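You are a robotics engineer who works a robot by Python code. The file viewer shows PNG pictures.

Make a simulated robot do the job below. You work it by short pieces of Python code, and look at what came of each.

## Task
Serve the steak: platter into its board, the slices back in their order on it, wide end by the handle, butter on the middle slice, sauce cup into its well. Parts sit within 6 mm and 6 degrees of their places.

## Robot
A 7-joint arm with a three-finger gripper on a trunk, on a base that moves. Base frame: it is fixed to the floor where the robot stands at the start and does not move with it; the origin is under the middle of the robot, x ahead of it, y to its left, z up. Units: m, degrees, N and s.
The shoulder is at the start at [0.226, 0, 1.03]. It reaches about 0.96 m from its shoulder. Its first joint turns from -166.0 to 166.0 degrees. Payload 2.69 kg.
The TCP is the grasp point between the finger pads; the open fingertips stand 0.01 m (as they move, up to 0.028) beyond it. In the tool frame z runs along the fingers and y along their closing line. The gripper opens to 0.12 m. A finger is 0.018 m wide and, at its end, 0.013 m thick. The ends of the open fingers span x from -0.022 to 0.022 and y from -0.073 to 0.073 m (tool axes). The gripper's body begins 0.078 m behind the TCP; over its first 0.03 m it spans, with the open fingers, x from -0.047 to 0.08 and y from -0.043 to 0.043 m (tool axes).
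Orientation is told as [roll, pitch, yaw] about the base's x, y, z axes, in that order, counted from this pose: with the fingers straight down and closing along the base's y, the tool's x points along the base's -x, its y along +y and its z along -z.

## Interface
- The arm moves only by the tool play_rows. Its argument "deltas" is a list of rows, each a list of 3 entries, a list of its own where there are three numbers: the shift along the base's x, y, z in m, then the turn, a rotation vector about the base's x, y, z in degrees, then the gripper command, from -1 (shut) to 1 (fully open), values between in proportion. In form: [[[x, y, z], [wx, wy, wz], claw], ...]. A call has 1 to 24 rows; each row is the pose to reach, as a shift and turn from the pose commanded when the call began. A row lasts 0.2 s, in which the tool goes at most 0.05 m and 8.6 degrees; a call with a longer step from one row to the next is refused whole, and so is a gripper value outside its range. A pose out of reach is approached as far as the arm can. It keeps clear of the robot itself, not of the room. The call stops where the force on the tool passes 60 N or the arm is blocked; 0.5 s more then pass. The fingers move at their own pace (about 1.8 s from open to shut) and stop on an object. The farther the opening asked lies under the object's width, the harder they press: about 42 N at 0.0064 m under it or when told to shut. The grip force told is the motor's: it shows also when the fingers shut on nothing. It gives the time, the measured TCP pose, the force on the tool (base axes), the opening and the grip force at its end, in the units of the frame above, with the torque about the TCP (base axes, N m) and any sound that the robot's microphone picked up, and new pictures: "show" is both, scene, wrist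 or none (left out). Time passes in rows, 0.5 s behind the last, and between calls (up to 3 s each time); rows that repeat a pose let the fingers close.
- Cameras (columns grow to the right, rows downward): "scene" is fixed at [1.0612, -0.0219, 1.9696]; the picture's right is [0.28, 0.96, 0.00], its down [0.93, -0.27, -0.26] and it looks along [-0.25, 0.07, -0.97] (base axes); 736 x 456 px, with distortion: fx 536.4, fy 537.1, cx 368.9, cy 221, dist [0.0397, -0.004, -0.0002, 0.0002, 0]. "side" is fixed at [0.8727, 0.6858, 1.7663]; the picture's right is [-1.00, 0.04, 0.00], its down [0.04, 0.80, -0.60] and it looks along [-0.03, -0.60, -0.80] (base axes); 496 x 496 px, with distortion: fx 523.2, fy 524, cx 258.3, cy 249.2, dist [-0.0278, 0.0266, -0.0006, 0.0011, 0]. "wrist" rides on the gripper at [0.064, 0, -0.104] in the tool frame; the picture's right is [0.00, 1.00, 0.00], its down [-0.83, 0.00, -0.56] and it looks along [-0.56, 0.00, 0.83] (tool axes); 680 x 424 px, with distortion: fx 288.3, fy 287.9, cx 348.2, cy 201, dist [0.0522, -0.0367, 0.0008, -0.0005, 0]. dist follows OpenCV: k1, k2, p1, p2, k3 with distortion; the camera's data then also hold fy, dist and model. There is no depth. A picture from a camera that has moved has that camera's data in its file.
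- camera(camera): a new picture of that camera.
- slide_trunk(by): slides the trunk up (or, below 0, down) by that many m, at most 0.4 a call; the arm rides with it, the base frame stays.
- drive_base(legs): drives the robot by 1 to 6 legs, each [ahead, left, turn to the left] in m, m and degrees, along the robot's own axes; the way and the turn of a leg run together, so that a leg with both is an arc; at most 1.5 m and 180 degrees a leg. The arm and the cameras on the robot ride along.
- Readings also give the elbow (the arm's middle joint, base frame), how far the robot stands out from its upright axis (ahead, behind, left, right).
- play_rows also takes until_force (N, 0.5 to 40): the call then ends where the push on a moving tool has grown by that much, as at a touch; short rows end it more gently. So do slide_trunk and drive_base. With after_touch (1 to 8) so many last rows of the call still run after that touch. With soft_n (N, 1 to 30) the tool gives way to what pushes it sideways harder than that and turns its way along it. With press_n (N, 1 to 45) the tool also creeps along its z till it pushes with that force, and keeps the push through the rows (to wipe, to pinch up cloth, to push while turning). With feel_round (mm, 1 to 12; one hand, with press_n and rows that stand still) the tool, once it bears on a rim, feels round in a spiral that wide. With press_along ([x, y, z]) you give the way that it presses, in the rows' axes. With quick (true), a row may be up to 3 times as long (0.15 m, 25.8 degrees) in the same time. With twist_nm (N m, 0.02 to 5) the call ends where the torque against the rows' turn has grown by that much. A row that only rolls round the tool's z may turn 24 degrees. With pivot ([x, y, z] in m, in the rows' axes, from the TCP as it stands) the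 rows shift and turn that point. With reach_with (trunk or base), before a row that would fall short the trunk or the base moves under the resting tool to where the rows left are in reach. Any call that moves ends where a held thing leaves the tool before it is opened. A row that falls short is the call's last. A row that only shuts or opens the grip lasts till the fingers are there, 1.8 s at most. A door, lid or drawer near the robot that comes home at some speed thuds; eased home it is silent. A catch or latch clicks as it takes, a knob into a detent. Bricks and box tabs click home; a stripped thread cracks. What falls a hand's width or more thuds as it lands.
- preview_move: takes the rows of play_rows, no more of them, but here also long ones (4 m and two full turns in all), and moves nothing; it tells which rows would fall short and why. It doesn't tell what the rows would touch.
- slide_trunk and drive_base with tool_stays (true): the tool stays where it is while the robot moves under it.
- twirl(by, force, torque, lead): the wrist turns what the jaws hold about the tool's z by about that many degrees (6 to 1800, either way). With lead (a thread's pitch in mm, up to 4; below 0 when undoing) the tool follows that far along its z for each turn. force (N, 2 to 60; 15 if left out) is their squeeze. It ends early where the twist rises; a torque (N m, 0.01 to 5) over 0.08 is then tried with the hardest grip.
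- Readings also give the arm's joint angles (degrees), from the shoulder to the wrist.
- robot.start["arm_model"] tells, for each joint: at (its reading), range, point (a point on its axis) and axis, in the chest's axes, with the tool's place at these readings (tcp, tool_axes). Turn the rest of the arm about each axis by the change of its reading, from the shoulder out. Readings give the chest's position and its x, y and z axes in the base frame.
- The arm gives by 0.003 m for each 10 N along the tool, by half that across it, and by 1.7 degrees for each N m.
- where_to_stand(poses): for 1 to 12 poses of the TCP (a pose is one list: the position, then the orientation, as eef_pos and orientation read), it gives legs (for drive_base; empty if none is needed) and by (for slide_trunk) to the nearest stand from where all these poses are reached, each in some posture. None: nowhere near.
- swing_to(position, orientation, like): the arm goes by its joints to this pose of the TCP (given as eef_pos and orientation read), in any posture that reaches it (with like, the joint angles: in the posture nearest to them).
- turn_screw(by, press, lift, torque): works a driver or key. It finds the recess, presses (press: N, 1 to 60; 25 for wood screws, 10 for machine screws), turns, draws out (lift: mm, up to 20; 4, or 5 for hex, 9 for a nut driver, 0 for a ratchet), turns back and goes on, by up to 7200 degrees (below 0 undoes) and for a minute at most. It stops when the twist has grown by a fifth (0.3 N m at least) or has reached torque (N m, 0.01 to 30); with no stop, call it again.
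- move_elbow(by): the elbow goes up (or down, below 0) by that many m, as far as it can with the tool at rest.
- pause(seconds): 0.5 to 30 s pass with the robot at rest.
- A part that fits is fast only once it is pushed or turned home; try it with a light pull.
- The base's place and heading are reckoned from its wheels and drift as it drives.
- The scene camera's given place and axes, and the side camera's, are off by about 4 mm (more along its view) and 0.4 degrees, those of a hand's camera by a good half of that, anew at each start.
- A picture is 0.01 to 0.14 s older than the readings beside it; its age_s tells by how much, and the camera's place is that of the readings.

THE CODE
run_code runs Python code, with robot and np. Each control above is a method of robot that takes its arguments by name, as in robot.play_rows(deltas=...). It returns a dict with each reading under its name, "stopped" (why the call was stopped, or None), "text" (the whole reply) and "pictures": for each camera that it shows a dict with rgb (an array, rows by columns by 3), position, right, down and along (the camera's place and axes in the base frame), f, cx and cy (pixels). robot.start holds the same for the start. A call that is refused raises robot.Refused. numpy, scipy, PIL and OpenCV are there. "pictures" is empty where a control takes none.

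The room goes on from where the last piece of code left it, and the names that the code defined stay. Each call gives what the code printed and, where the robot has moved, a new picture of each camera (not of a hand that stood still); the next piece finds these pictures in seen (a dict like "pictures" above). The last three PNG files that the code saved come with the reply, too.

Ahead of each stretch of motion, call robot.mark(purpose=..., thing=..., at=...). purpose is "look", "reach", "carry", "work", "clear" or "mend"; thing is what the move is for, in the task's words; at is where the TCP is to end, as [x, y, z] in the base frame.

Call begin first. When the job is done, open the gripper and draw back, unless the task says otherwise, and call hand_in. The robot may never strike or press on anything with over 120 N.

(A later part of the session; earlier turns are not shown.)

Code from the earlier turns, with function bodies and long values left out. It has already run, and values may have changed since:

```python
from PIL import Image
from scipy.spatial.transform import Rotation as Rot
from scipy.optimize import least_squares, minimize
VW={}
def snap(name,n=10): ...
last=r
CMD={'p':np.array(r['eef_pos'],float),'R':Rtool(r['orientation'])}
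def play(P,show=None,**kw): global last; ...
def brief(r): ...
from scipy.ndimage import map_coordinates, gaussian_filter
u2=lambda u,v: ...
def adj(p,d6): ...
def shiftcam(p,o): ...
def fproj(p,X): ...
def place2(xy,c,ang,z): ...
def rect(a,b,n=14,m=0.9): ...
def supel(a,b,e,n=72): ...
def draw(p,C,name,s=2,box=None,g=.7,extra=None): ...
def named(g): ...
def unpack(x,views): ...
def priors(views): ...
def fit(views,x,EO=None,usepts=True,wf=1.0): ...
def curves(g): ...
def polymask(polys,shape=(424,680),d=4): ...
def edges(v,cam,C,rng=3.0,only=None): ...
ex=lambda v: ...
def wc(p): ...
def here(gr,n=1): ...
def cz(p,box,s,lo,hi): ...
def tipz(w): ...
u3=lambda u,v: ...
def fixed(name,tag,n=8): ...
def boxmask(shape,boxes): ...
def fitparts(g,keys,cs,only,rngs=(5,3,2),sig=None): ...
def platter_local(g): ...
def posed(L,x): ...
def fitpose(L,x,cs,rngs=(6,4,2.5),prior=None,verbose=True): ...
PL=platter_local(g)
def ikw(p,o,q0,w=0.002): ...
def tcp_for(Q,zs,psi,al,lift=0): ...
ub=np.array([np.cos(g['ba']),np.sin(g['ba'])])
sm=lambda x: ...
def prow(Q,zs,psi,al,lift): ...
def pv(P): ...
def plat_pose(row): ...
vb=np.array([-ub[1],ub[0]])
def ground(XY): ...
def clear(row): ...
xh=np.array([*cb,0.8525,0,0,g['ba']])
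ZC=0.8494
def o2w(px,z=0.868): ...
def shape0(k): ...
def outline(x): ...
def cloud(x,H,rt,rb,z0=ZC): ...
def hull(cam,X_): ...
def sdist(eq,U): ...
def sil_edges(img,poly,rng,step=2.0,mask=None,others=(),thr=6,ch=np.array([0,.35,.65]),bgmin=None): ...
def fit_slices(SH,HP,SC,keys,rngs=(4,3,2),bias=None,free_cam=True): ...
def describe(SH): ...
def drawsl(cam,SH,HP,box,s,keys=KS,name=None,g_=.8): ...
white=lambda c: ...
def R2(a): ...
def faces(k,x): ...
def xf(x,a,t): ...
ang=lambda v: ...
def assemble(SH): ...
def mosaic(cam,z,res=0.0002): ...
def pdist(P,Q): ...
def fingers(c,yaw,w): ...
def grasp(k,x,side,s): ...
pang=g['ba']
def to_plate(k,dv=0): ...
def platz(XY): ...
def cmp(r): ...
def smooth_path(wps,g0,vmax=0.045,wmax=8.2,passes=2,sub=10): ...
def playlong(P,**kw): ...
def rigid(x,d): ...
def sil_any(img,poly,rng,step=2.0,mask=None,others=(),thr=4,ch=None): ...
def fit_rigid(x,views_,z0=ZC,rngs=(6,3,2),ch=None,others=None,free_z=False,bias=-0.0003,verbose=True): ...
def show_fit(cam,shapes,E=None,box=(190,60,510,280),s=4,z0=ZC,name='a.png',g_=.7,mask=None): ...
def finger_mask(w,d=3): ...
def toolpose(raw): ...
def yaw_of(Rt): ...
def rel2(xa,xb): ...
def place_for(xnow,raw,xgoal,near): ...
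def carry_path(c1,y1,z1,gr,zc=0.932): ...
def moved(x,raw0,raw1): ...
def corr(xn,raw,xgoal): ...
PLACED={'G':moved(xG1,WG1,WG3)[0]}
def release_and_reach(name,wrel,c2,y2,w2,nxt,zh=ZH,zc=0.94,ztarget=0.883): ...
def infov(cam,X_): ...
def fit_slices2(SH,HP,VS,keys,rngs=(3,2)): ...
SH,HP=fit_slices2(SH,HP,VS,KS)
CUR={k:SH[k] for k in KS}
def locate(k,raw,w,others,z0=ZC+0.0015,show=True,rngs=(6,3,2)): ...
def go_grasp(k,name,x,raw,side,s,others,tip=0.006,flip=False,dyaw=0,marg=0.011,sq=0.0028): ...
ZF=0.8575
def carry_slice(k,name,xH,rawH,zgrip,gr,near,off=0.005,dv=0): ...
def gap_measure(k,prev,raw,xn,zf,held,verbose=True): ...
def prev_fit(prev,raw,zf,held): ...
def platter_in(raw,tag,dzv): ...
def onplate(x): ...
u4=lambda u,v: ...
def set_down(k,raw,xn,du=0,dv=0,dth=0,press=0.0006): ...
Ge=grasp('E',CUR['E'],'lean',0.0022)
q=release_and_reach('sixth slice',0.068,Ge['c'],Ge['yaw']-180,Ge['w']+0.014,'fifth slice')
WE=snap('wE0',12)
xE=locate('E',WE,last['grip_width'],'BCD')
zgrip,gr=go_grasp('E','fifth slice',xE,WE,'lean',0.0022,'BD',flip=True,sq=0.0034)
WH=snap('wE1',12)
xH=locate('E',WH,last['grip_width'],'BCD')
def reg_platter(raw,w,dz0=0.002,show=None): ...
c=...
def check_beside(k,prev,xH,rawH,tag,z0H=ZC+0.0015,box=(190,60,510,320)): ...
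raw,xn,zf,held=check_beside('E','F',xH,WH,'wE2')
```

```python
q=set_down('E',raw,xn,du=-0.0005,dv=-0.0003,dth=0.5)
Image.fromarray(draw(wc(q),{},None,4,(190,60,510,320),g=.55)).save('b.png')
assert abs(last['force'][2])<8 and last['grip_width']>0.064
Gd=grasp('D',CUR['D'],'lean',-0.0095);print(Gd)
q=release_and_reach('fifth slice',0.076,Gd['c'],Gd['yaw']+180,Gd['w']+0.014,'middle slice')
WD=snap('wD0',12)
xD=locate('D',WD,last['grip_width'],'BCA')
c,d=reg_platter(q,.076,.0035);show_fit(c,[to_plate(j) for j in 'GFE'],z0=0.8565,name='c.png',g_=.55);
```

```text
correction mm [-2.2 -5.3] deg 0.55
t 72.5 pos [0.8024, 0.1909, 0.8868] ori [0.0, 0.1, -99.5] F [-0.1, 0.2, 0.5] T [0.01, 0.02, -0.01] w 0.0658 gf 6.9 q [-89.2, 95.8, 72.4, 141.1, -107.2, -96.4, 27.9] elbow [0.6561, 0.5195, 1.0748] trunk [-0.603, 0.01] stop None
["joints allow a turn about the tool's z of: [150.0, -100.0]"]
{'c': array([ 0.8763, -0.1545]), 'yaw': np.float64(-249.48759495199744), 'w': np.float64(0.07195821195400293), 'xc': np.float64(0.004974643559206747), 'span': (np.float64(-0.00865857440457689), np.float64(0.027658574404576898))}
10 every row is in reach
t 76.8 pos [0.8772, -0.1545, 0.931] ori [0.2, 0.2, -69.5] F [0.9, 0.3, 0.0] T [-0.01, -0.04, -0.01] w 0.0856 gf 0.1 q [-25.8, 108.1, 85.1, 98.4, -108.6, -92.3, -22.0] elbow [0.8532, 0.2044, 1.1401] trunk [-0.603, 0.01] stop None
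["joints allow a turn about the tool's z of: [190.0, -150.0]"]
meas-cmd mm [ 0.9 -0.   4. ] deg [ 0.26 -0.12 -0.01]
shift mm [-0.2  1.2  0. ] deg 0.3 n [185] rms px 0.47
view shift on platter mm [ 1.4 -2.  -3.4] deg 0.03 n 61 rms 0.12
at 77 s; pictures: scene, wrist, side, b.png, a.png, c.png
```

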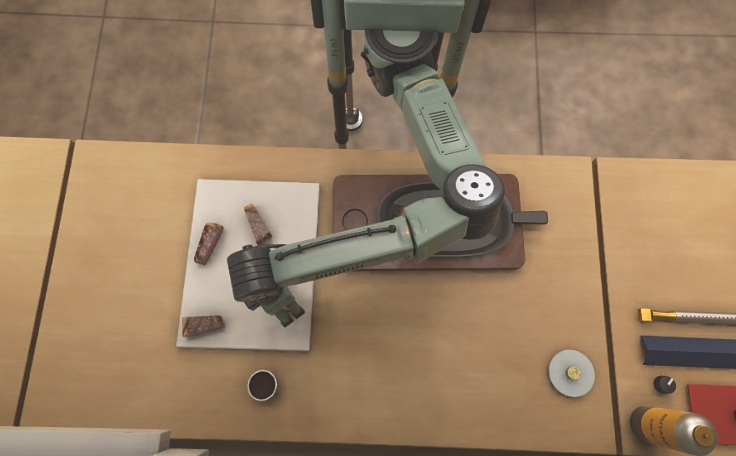

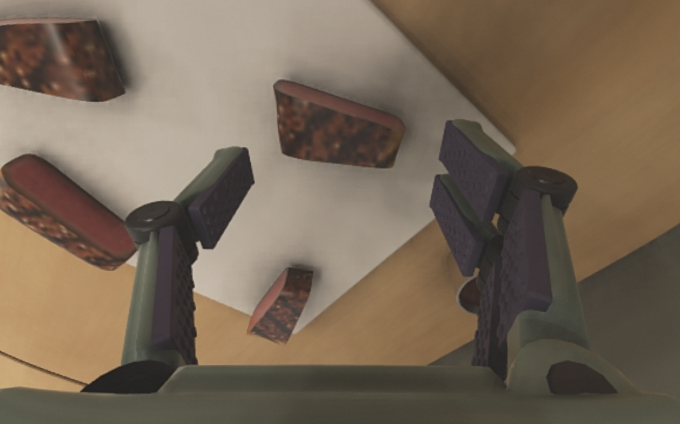

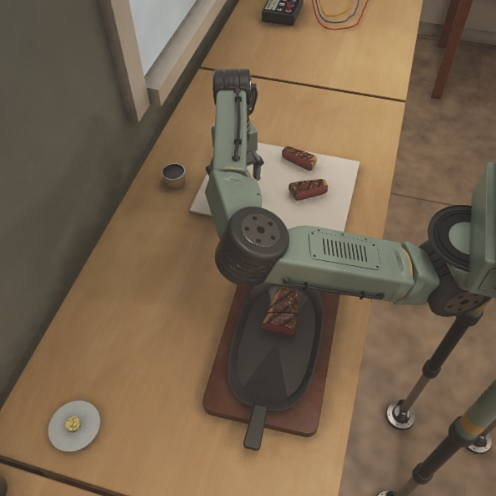

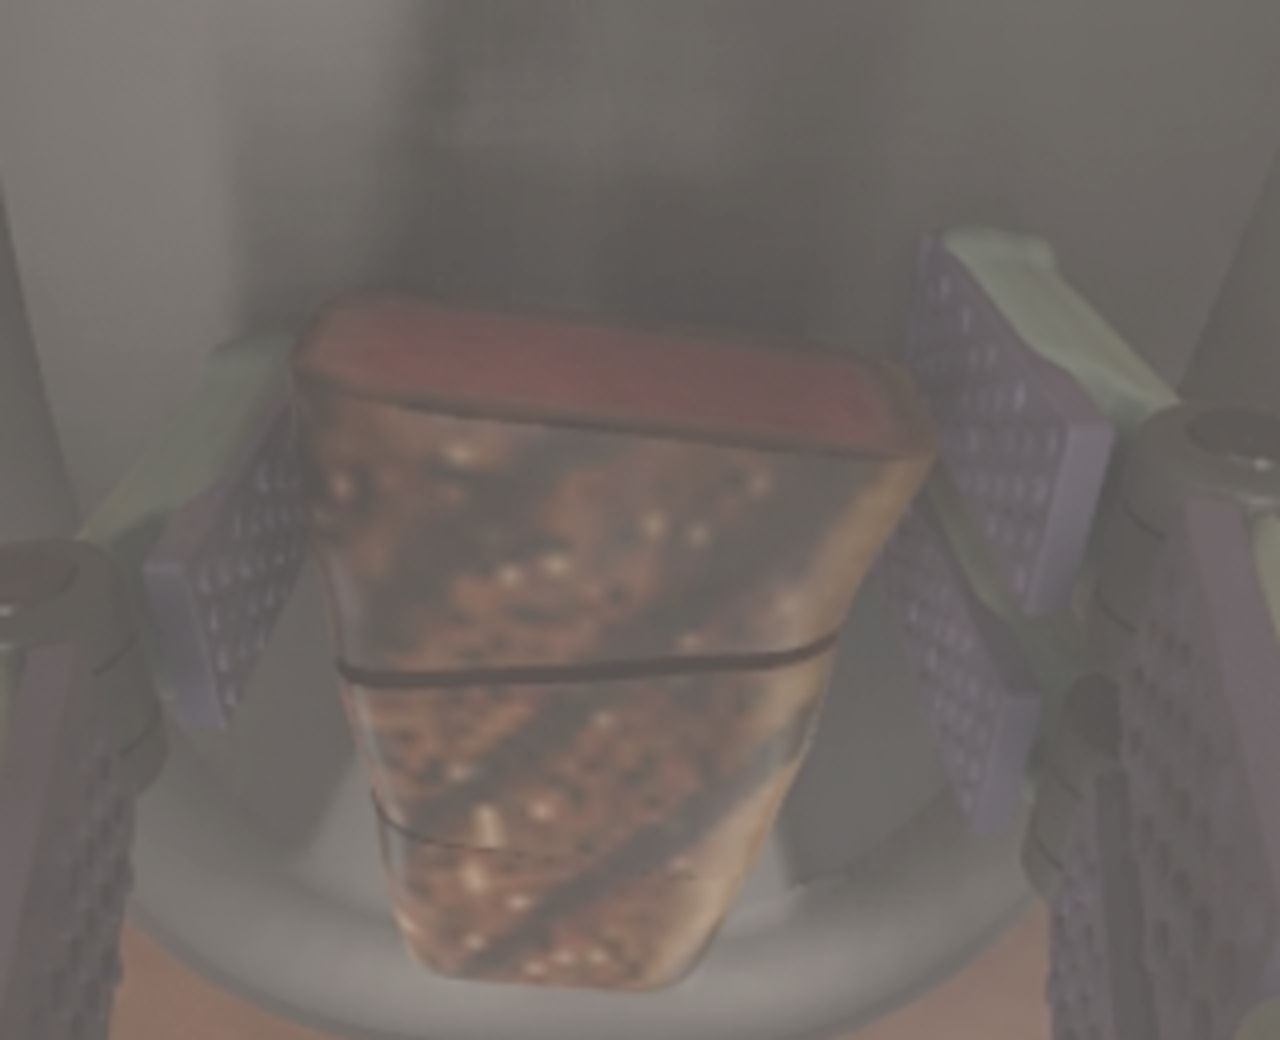

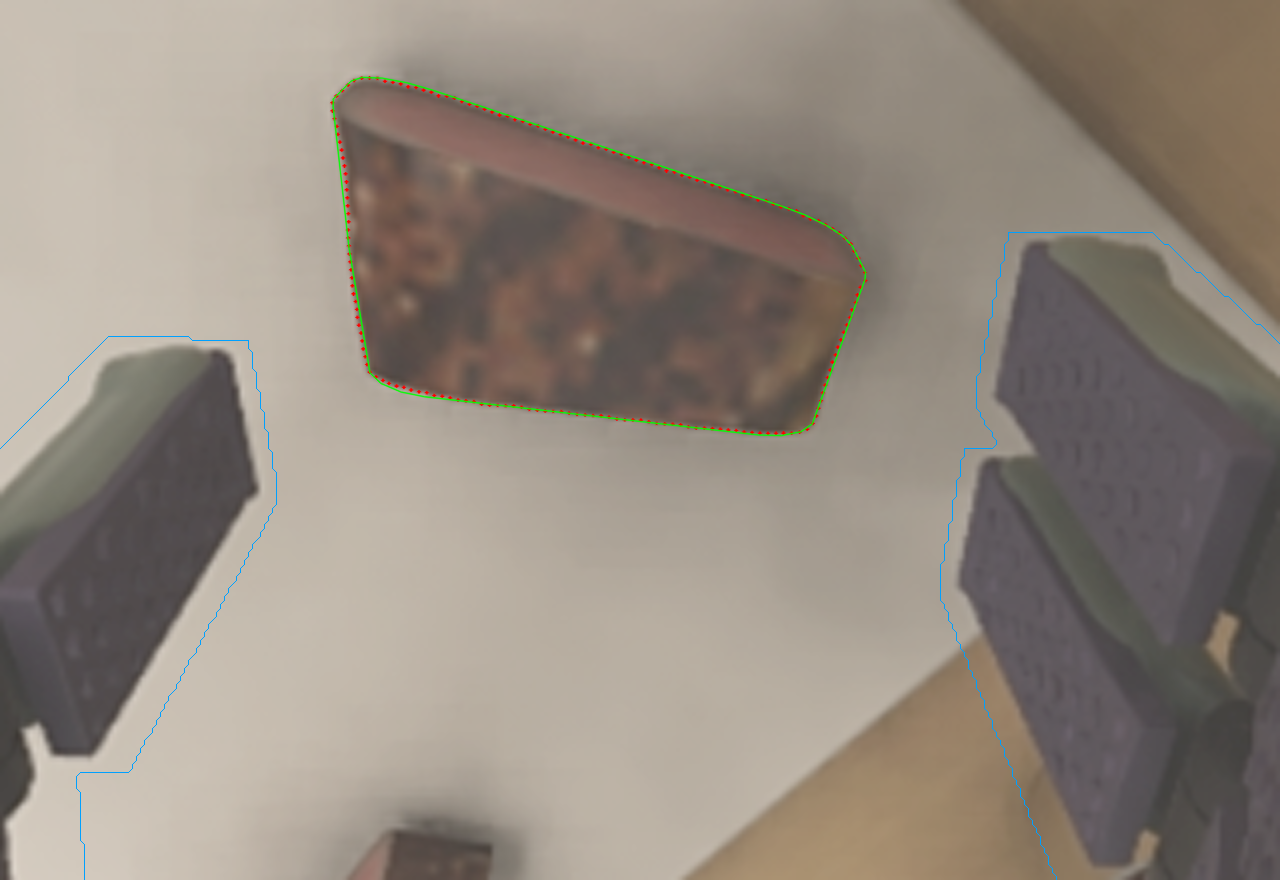

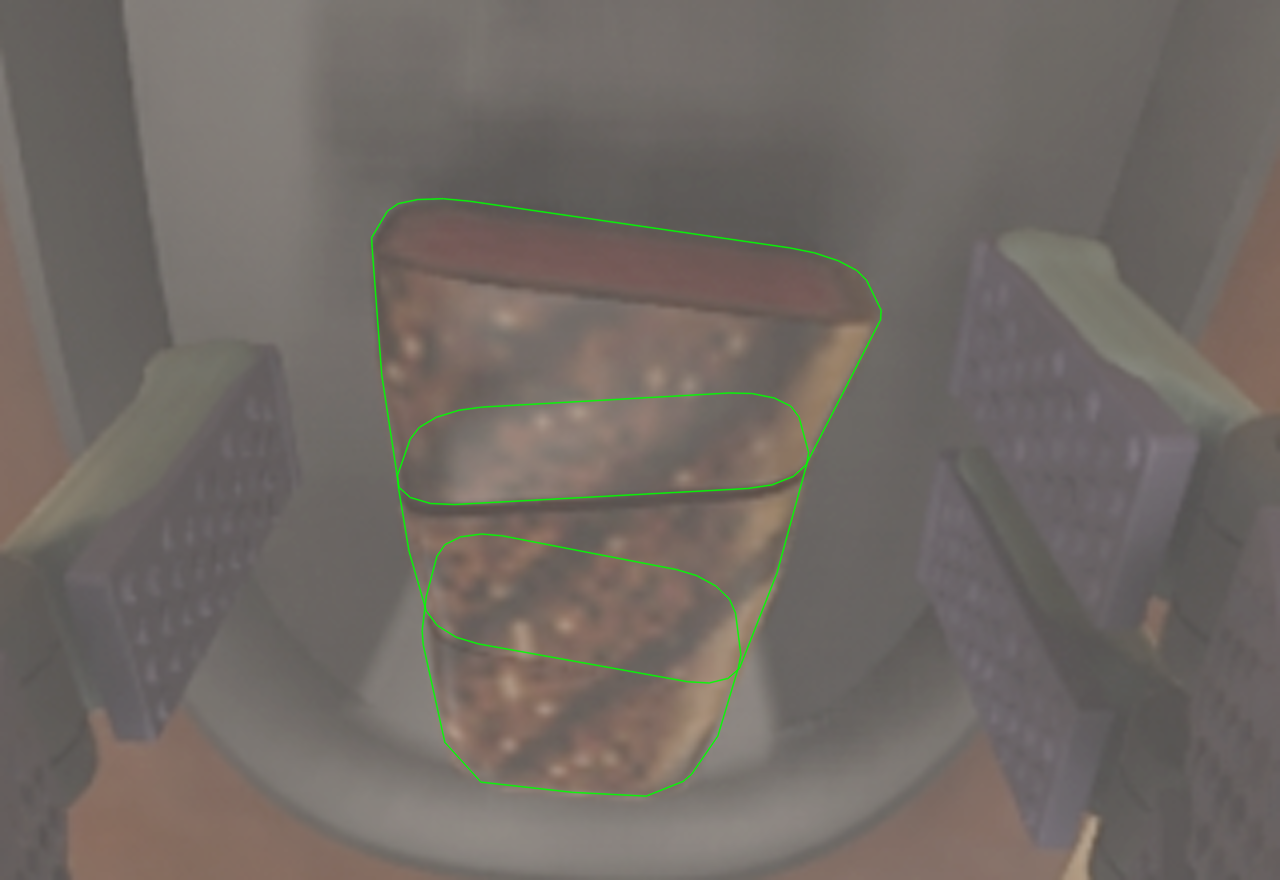

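```python
print(toolpose(WD)[0],CMD['p'])
CUR['D']=xD
zgrip,gr=go_grasp('D','middle slice',xD,WD,'lean',-0.0098,'ABC',flip=True,sq=0.0034)
WH=snap('wD1',12);print(toolpose(WH)[0]);xH=locate('D',WH,last['grip_width'],'ABC')
```

```text
[ 0.8778 -0.1541  0.9304] [ 0.8763 -0.1545  0.927 ]
grasp {'c': array([ 0.8762, -0.1536]), 'yaw': np.float64(-249.1777), 'w': np.float64(0.072), 'xc': np.float64(0.0053), 'span': array([-0.0084,  0.028 ])} move mm [-1.6  0.5] deg 0.3 [('A', np.float64(0.1303)), ('B', np.float64(0.0663)), ('C', np.float64(0.113))]
t 78.9 pos [0.8748, -0.154, 0.8835] ori [0.1, 0.2, -69.5] F [-1.0, -0.7, 3.2] T [-0.06, 0.07, -0.05] w 0.0707 gf 13.3 q [-26.0, 104.8, 88.6, 101.3, -104.7, -88.6, -23.6] elbow [0.8595, 0.2057, 1.1157] trunk [-0.603, 0.01] stop None
['mean force: [0.22, -0.15, 0.91]', "joints allow a turn about the tool's z of: [190.0, -150.0]"]
meas-cmd mm [0.1 0.  2.9] deg [ 0.22 -0.02 -0.33]
[ 0.8756 -0.1541  0.8834]
shift mm [ 0.8 -1.9  0. ] deg -1.3 n [172] rms px 0.8
at 79 s; pictures: scene, wrist, side, a.png
```

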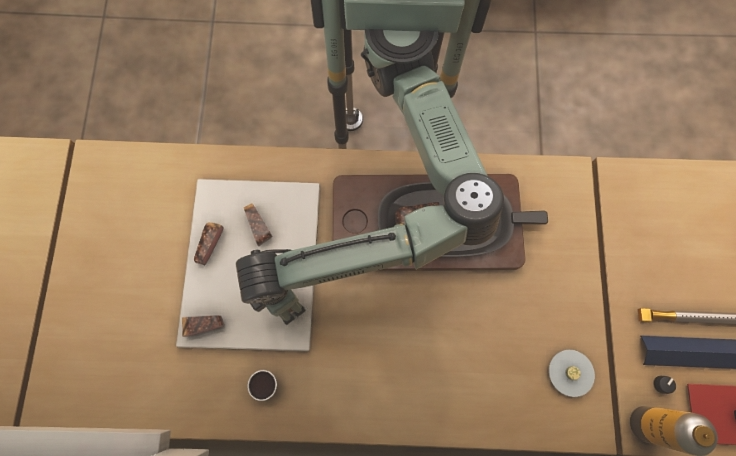

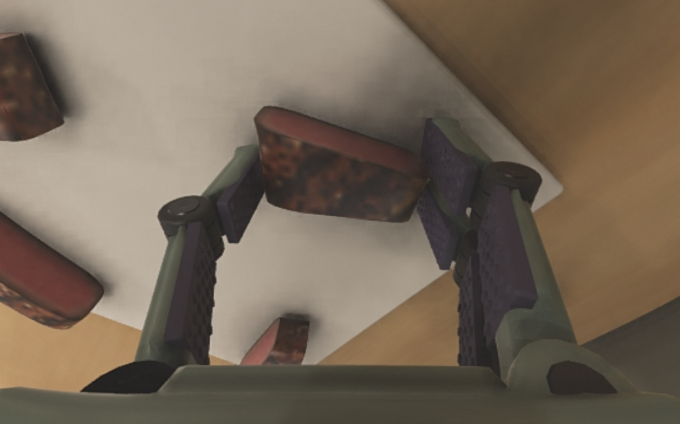

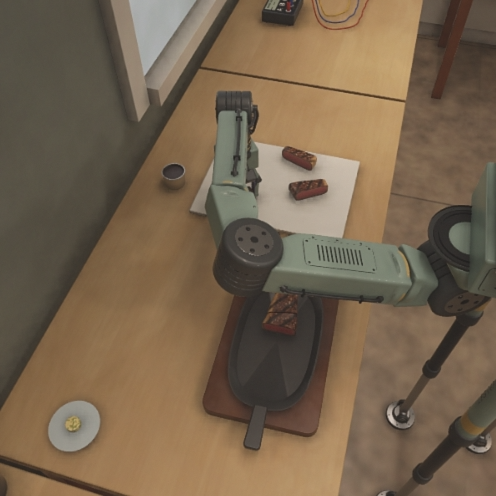

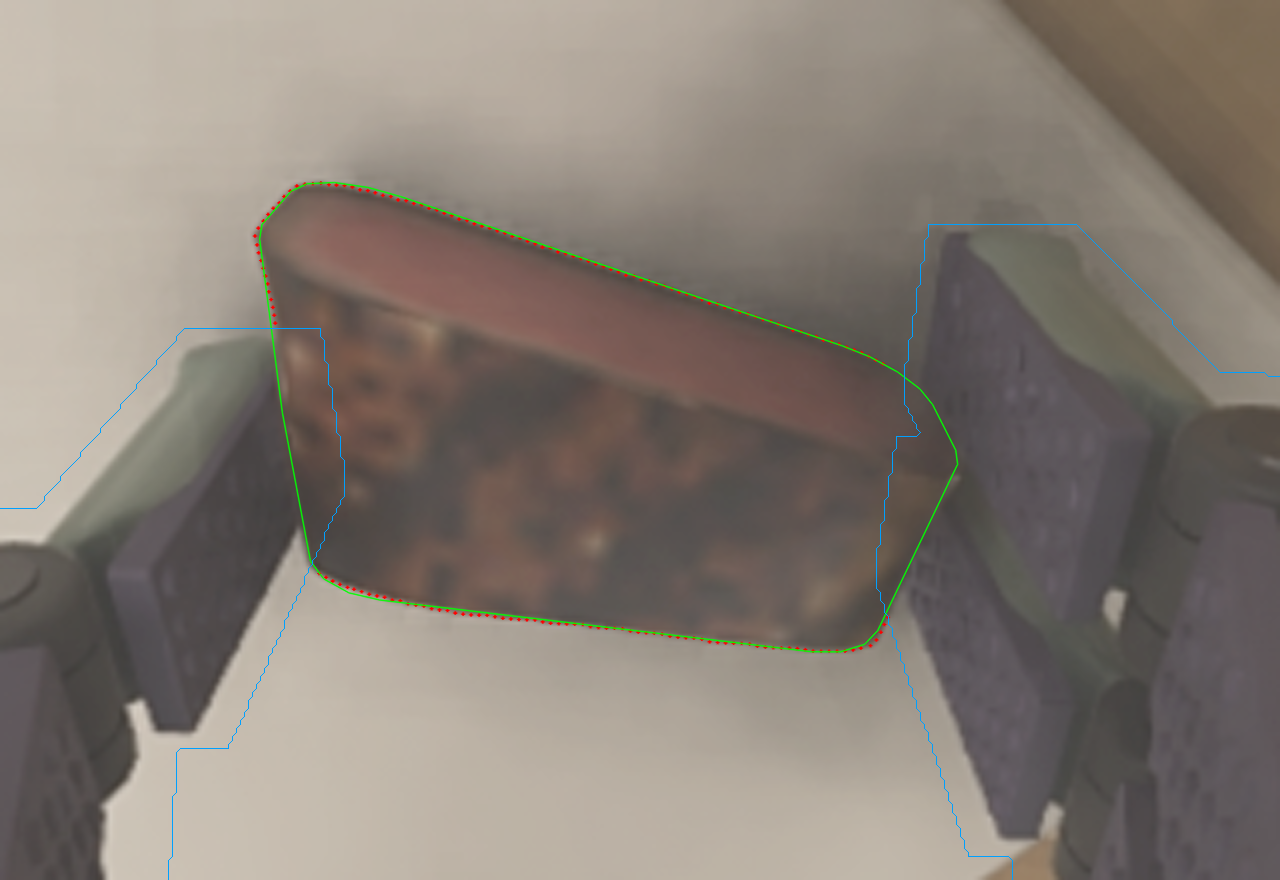

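```python
def inhand(k,raw,w,others):
    z0=ZC+0.0025+toolpose(raw)[0][2]-CMD['p'][2];m=finger_mask(w);c=wc(raw);ot=[cloud(CUR[j],*HP) for j in others if infov(c,cloud(CUR[j],*HP))]
    x,d,E=fit_rigid(CUR[k],[(c,m)],z0=z0,others=ot,free_z=True,rngs=(7,3,2))
    show_fit(c,[x],E[0],z0=z0+d[3],mask=m,name='b.png');return x,z0+d[3]
xH,z0H=inhand('D',WH,last['grip_width'],'ABC')
carry_slice('D','middle slice',xH,WH,zgrip,gr,-100)
raw,xn,zf,held=check_beside('D','E',xH,WH,'wD2',z0H)
```

```text
shift mm [ 0.8 -1.1 -2.2] deg -1.1 n [169] rms px 0.37
15 -99.35875214075386 every row is in reach
t 82.2 pos [0.809, 0.2229, 0.8917] ori [-0.1, 0.0, -99.5] F [0.2, 0.3, 2.8] T [-0.04, -0.01, -0.06] w 0.0707 gf 12.8 q [-94.1, 96.6, 71.9, 138.9, -108.1, -96.7, 34.9] elbow [0.6264, 0.5301, 1.0763] trunk [-0.603, 0.01] stop None
["joints allow a turn about the tool's z of: [140.0, -100.0]"]
meas-cmd mm [-1.   1.9 -0. ] deg [ 0.02  0.1  -0.14]
view shift on platter mm [ 0.1 -0.9 -4.4] deg -0.16 n 60 rms 0.17
held vs goal (platter axes, mm) [ 6.8 -0.4] deg -0.25
held edge [ 0.1  0.1  0.1 -0.3 -0.2 -0.2 -0.1 -0.2 -0.1 -0.2 -0.5] 
prev edge [10.1 10.1  9.8  9.5  9.5  9.2  9.3  9.3  9.   9.2  8.8] gap 9.5 mm, opens towards fat by -1.3 deg
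at 82 s; pictures: scene, wrist, side, b.png, a.png
```

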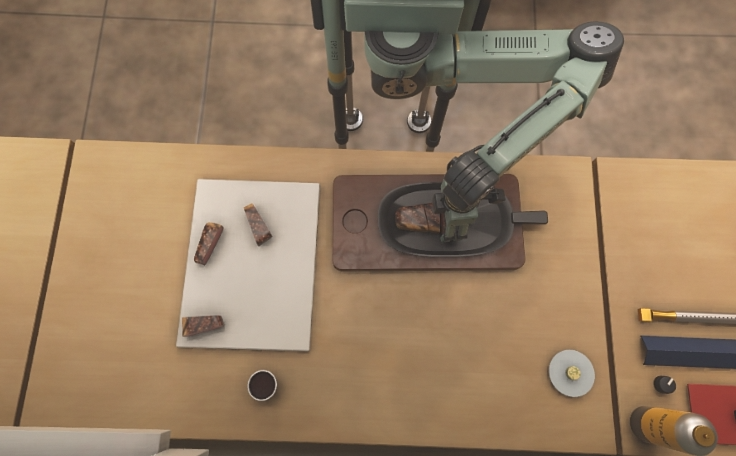

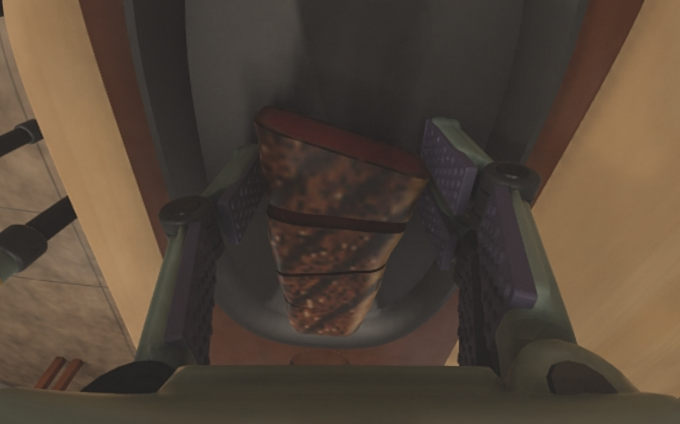

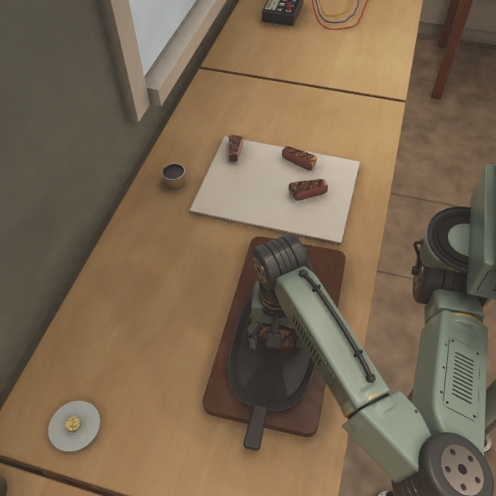

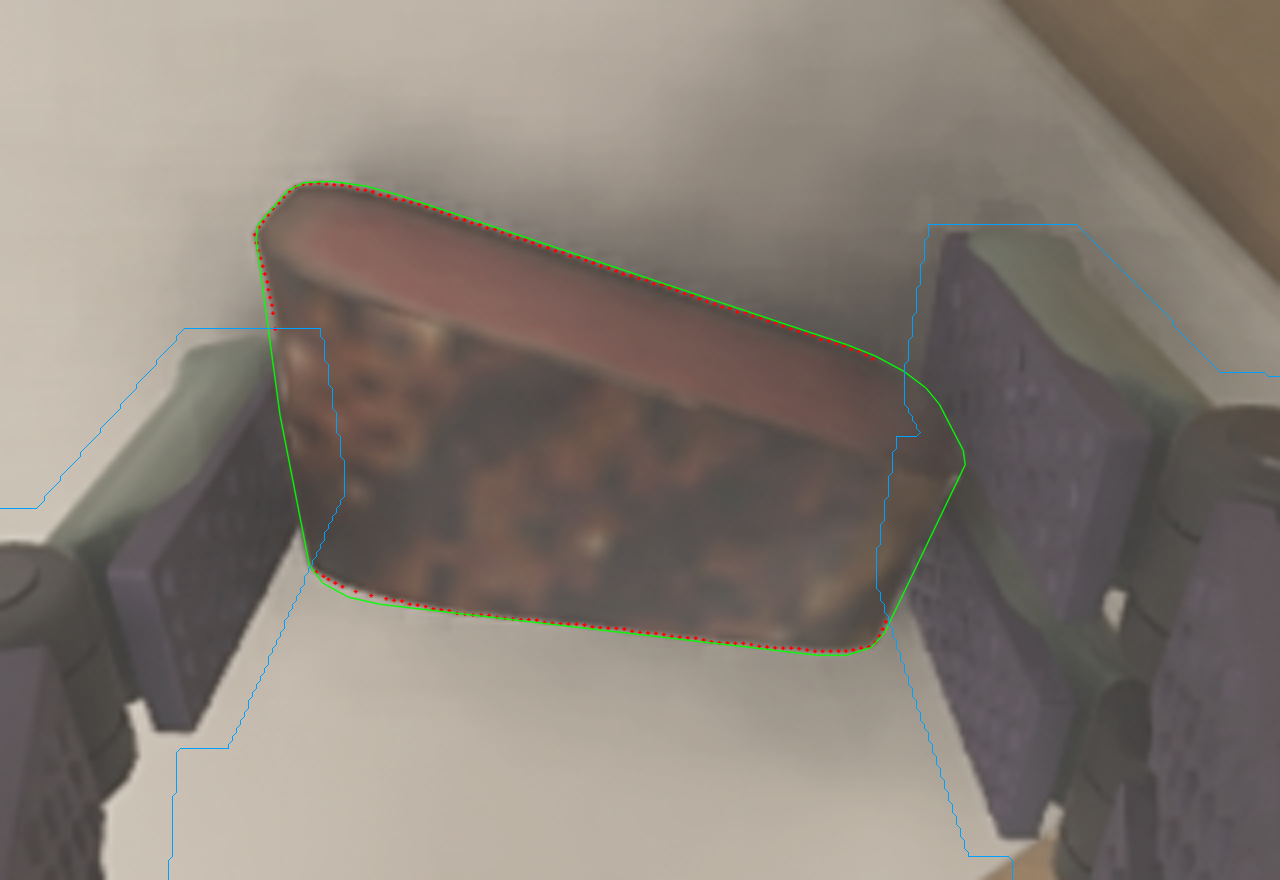

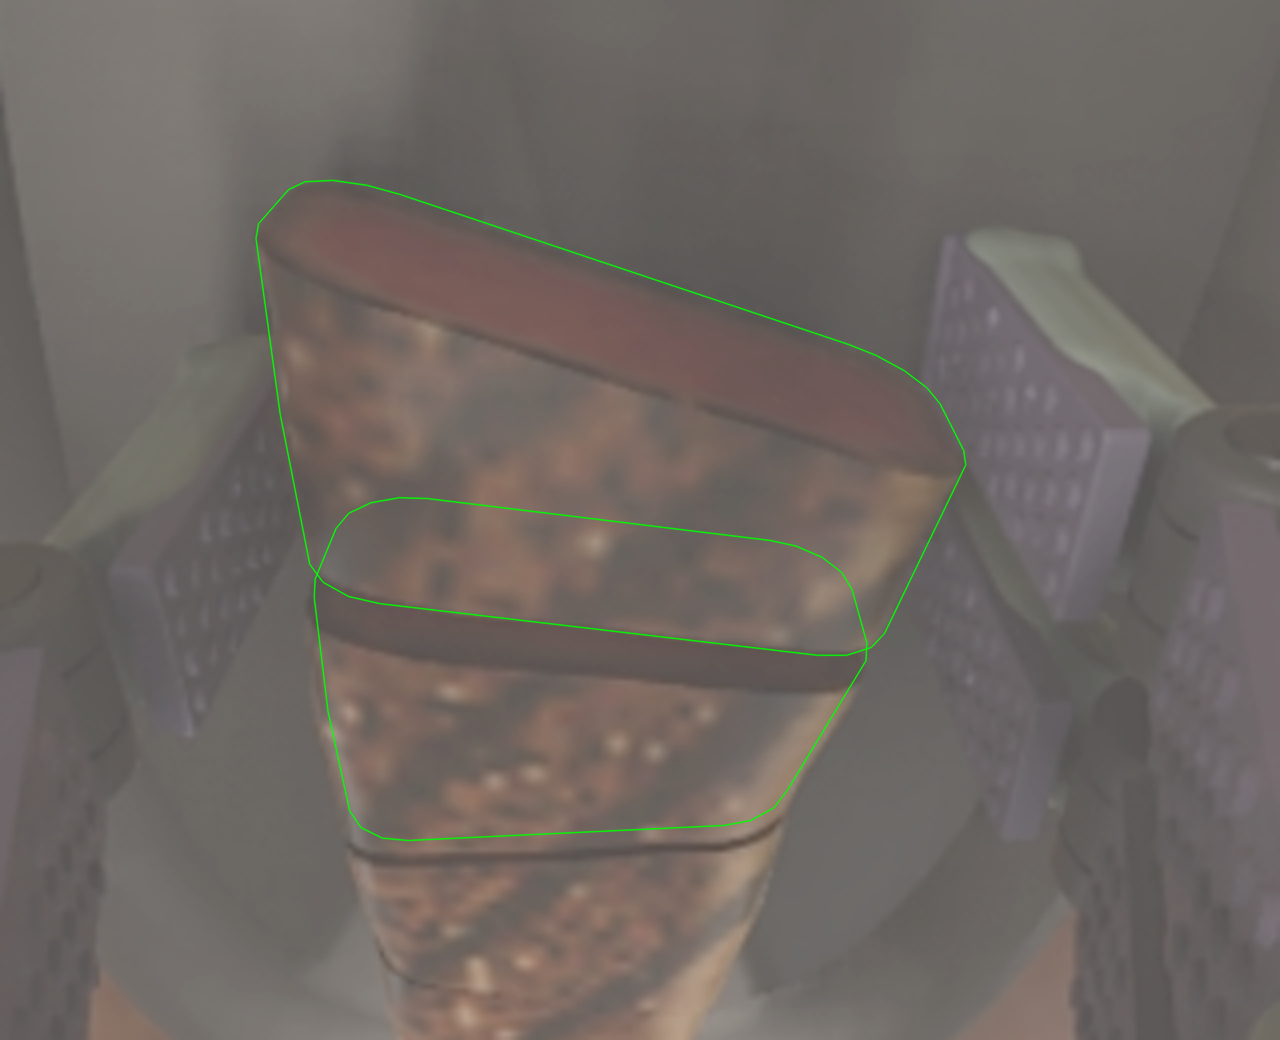

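```python
ZFR=0.8565
def check_beside(k,prev,xH,rawH,tag,z0H,box=(190,60,510,320),raw=None):
    raw=snap(tag,20) if raw is None else raw
    _,d=reg_platter(raw,last['grip_width'],0.0035);raw=dict(raw);Rz=Rot.from_euler('z',d[3]).as_matrix()
    raw['position']=raw['position']+d[:3]
    for a in('right','down','along'):raw[a]=Rz@raw[a]
    c=wc(raw);xn,dz=moved(xH,rawH,raw);held=cloud(xn,*HP,z0H+dz);clr=z0H+dz-ZFR
    show_fit(c,[held]+[to_plate(j) for j in prev],z0=ZFR,box=box,name='a.png',g_=.55)
    print('over floor mm',round(clr*1e3,1),'held vs goal (platter axes, mm)',np.round((onplate(xn)-onplate(to_plate(k))).mean(0)*1e3,1),'deg',round(np.degrees(rel2(to_plate(k),xn)[0]),2))
    gap_measure(k,prev,raw,xn,ZFR,held)
    return raw,xn,clr,held
def set_down(k,raw,xn,clr,du=0,dv=0,dth=0,press=0.0005):
    goal=rigid(to_plate(k),np.r_[ub*du+vb*dv,np.radians(dth)])
    c1,y1=corr(xn,raw,goal);p0=CMD['p'].copy();y0=CMD['yaw'];z1=p0[2]-clr-press
    P=np.array([[*(p0[:2]+(c1-p0[:2])*f),z,0,0,y0+(y1-y0)*min(1,f*1.5),gr] for f,z in((.5,max(z1+.0018,(p0[2]+z1)/2)),(.92,z1+.0016),(1,z1))])
    r=play(P);brief(r);PLACED[k]=goal
    return snap('set_'+k,12)
raw,xn,clr,held=check_beside('D','E',xH,WH,'wD2',z0H,raw=VW['wD2'])
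```

```text
view shift on platter mm [ 0.1 -0.9 -4.4] deg -0.16 n 60 rms 0.17
over floor mm 0.6 held vs goal (platter axes, mm) [ 6.8 -0.4] deg -0.25
held edge [ 0.1  0.1  0.1 -0.3 -0.2 -0.2 -0.1 -0.2 -0.1 -0.2 -0.5] 
prev edge [7.9 7.9 7.6 7.3 7.3 7.  7.  7.1 6.8 6.9 6.6] gap 7.3 mm, opens towards fat by -1.4 deg
at 82 s; pictures: a.png
```

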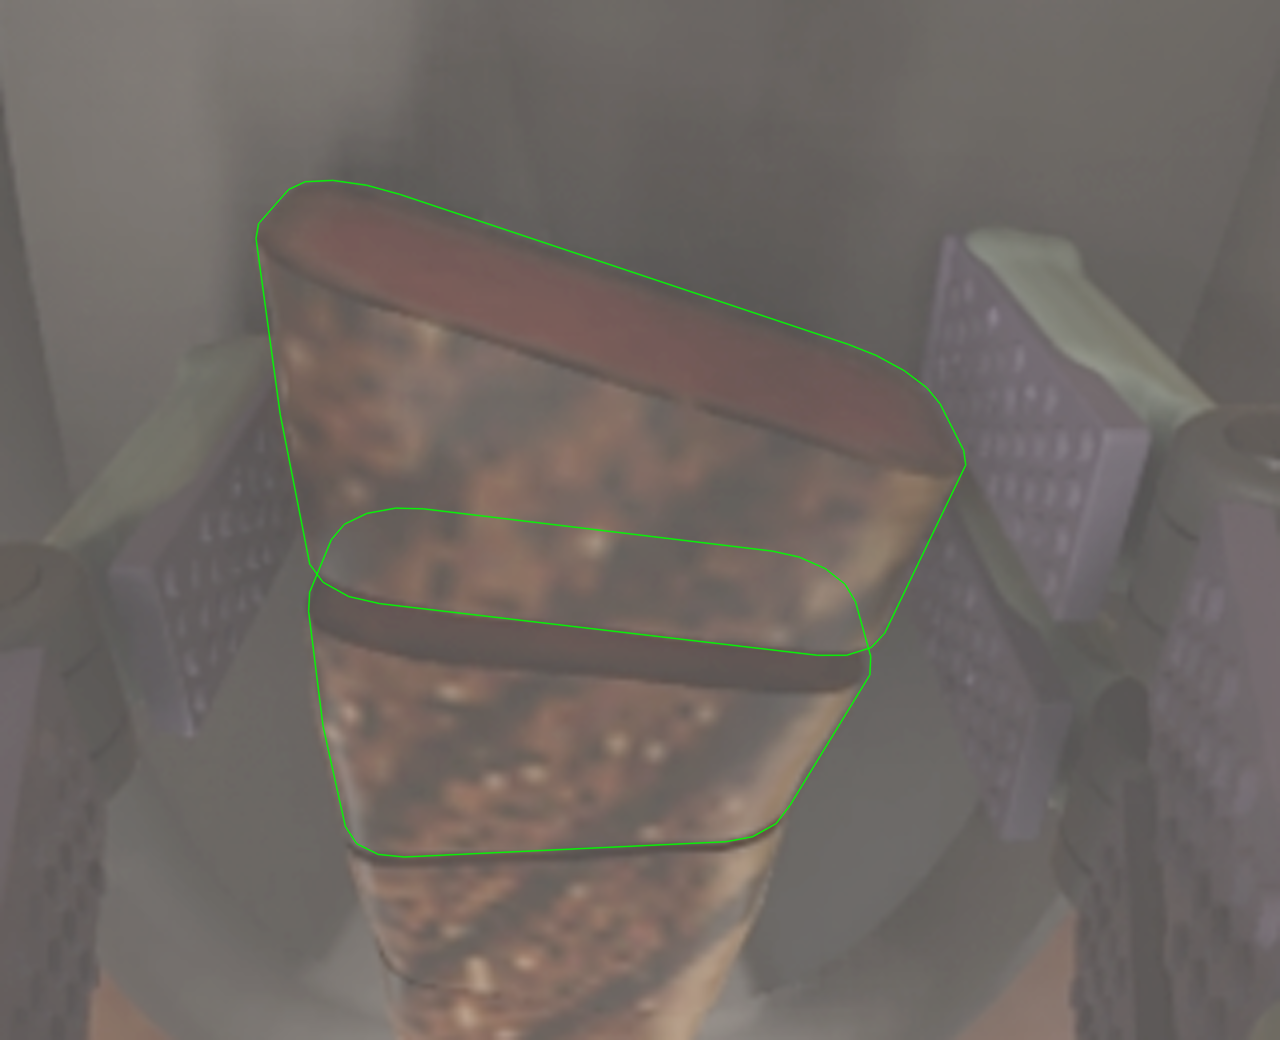

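```python
ZFR=0.857
q=set_down('D',raw,xn,-0.0008,du=0.0,dv=-0.0002,dth=0.7)
Image.fromarray(draw(wc(q),{},None,4,(190,60,510,320),g=.55)).save('b.png')
assert abs(last['force'][2])<8 and last['grip_width']>0.069
Gc=grasp('C',CUR['C'],'fat',0.002);print(Gc)
q=release_and_reach('middle slice',0.081,Gc['c'],Gc['yaw'],Gc['w']+0.015,'third slice')
WC=snap('wC0',12)
xC=locate('C',WC,last['grip_width'],'BA')
c,d=reg_platter(q,.081,.0035);show_fit(c,[to_plate(j) for j in 'GFED'],z0=ZFR,name='c.png',g_=.55,box=(190,50,510,330));
```

```text
correction mm [-2.  -6.5] deg 0.95
t 83.3 pos [0.808, 0.2146, 0.8918] ori [0.0, 0.0, -98.8] F [-1.2, 0.3, 1.5] T [0.01, 0.02, 0.0] w 0.0707 gf 12.4 q [-93.3, 96.8, 72.8, 139.6, -107.7, -95.7, 32.8] elbow [0.631, 0.526, 1.0804] trunk [-0.603, 0.01] stop None
["joints allow a turn about the tool's z of: [140.0, -100.0]"]
{'c': array([ 0.8844, -0.32  ]), 'yaw': np.float64(-187.15642633317523), 'w': np.float64(0.08036169691321776), 'xc': np.float64(0.007261550698341767), 'span': (np.float64(-0.020892652612038688), np.float64(0.016892652612038678))}
14 every row is in reach
t 88.1 pos [0.8842, -0.3199, 0.9278] ori [-0.3, 0.1, 172.8] F [0.5, -0.1, -0.6] T [-0.01, -0.04, -0.04] w 0.0956 gf 0.1 q [3.6, 102.4, 86.5, 63.6, -99.6, -98.8, 101.1] elbow [0.8251, 0.031, 1.1041] trunk [-0.603, 0.01] stop None
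["joints allow a turn about the tool's z of: [70.0, -280.0]"]
meas-cmd mm [-0.2  0.1  0.8] deg [ 0.29 -0.14 -0.04]
shift mm [1.2 1.6 0. ] deg 0.1 n [192] rms px 0.8
view shift on platter mm [-0.1 -1.  -5.1] deg -0.02 n 66 rms 0.16
at 88 s; pictures: scene, wrist, side, b.png, a.png, c.png
```

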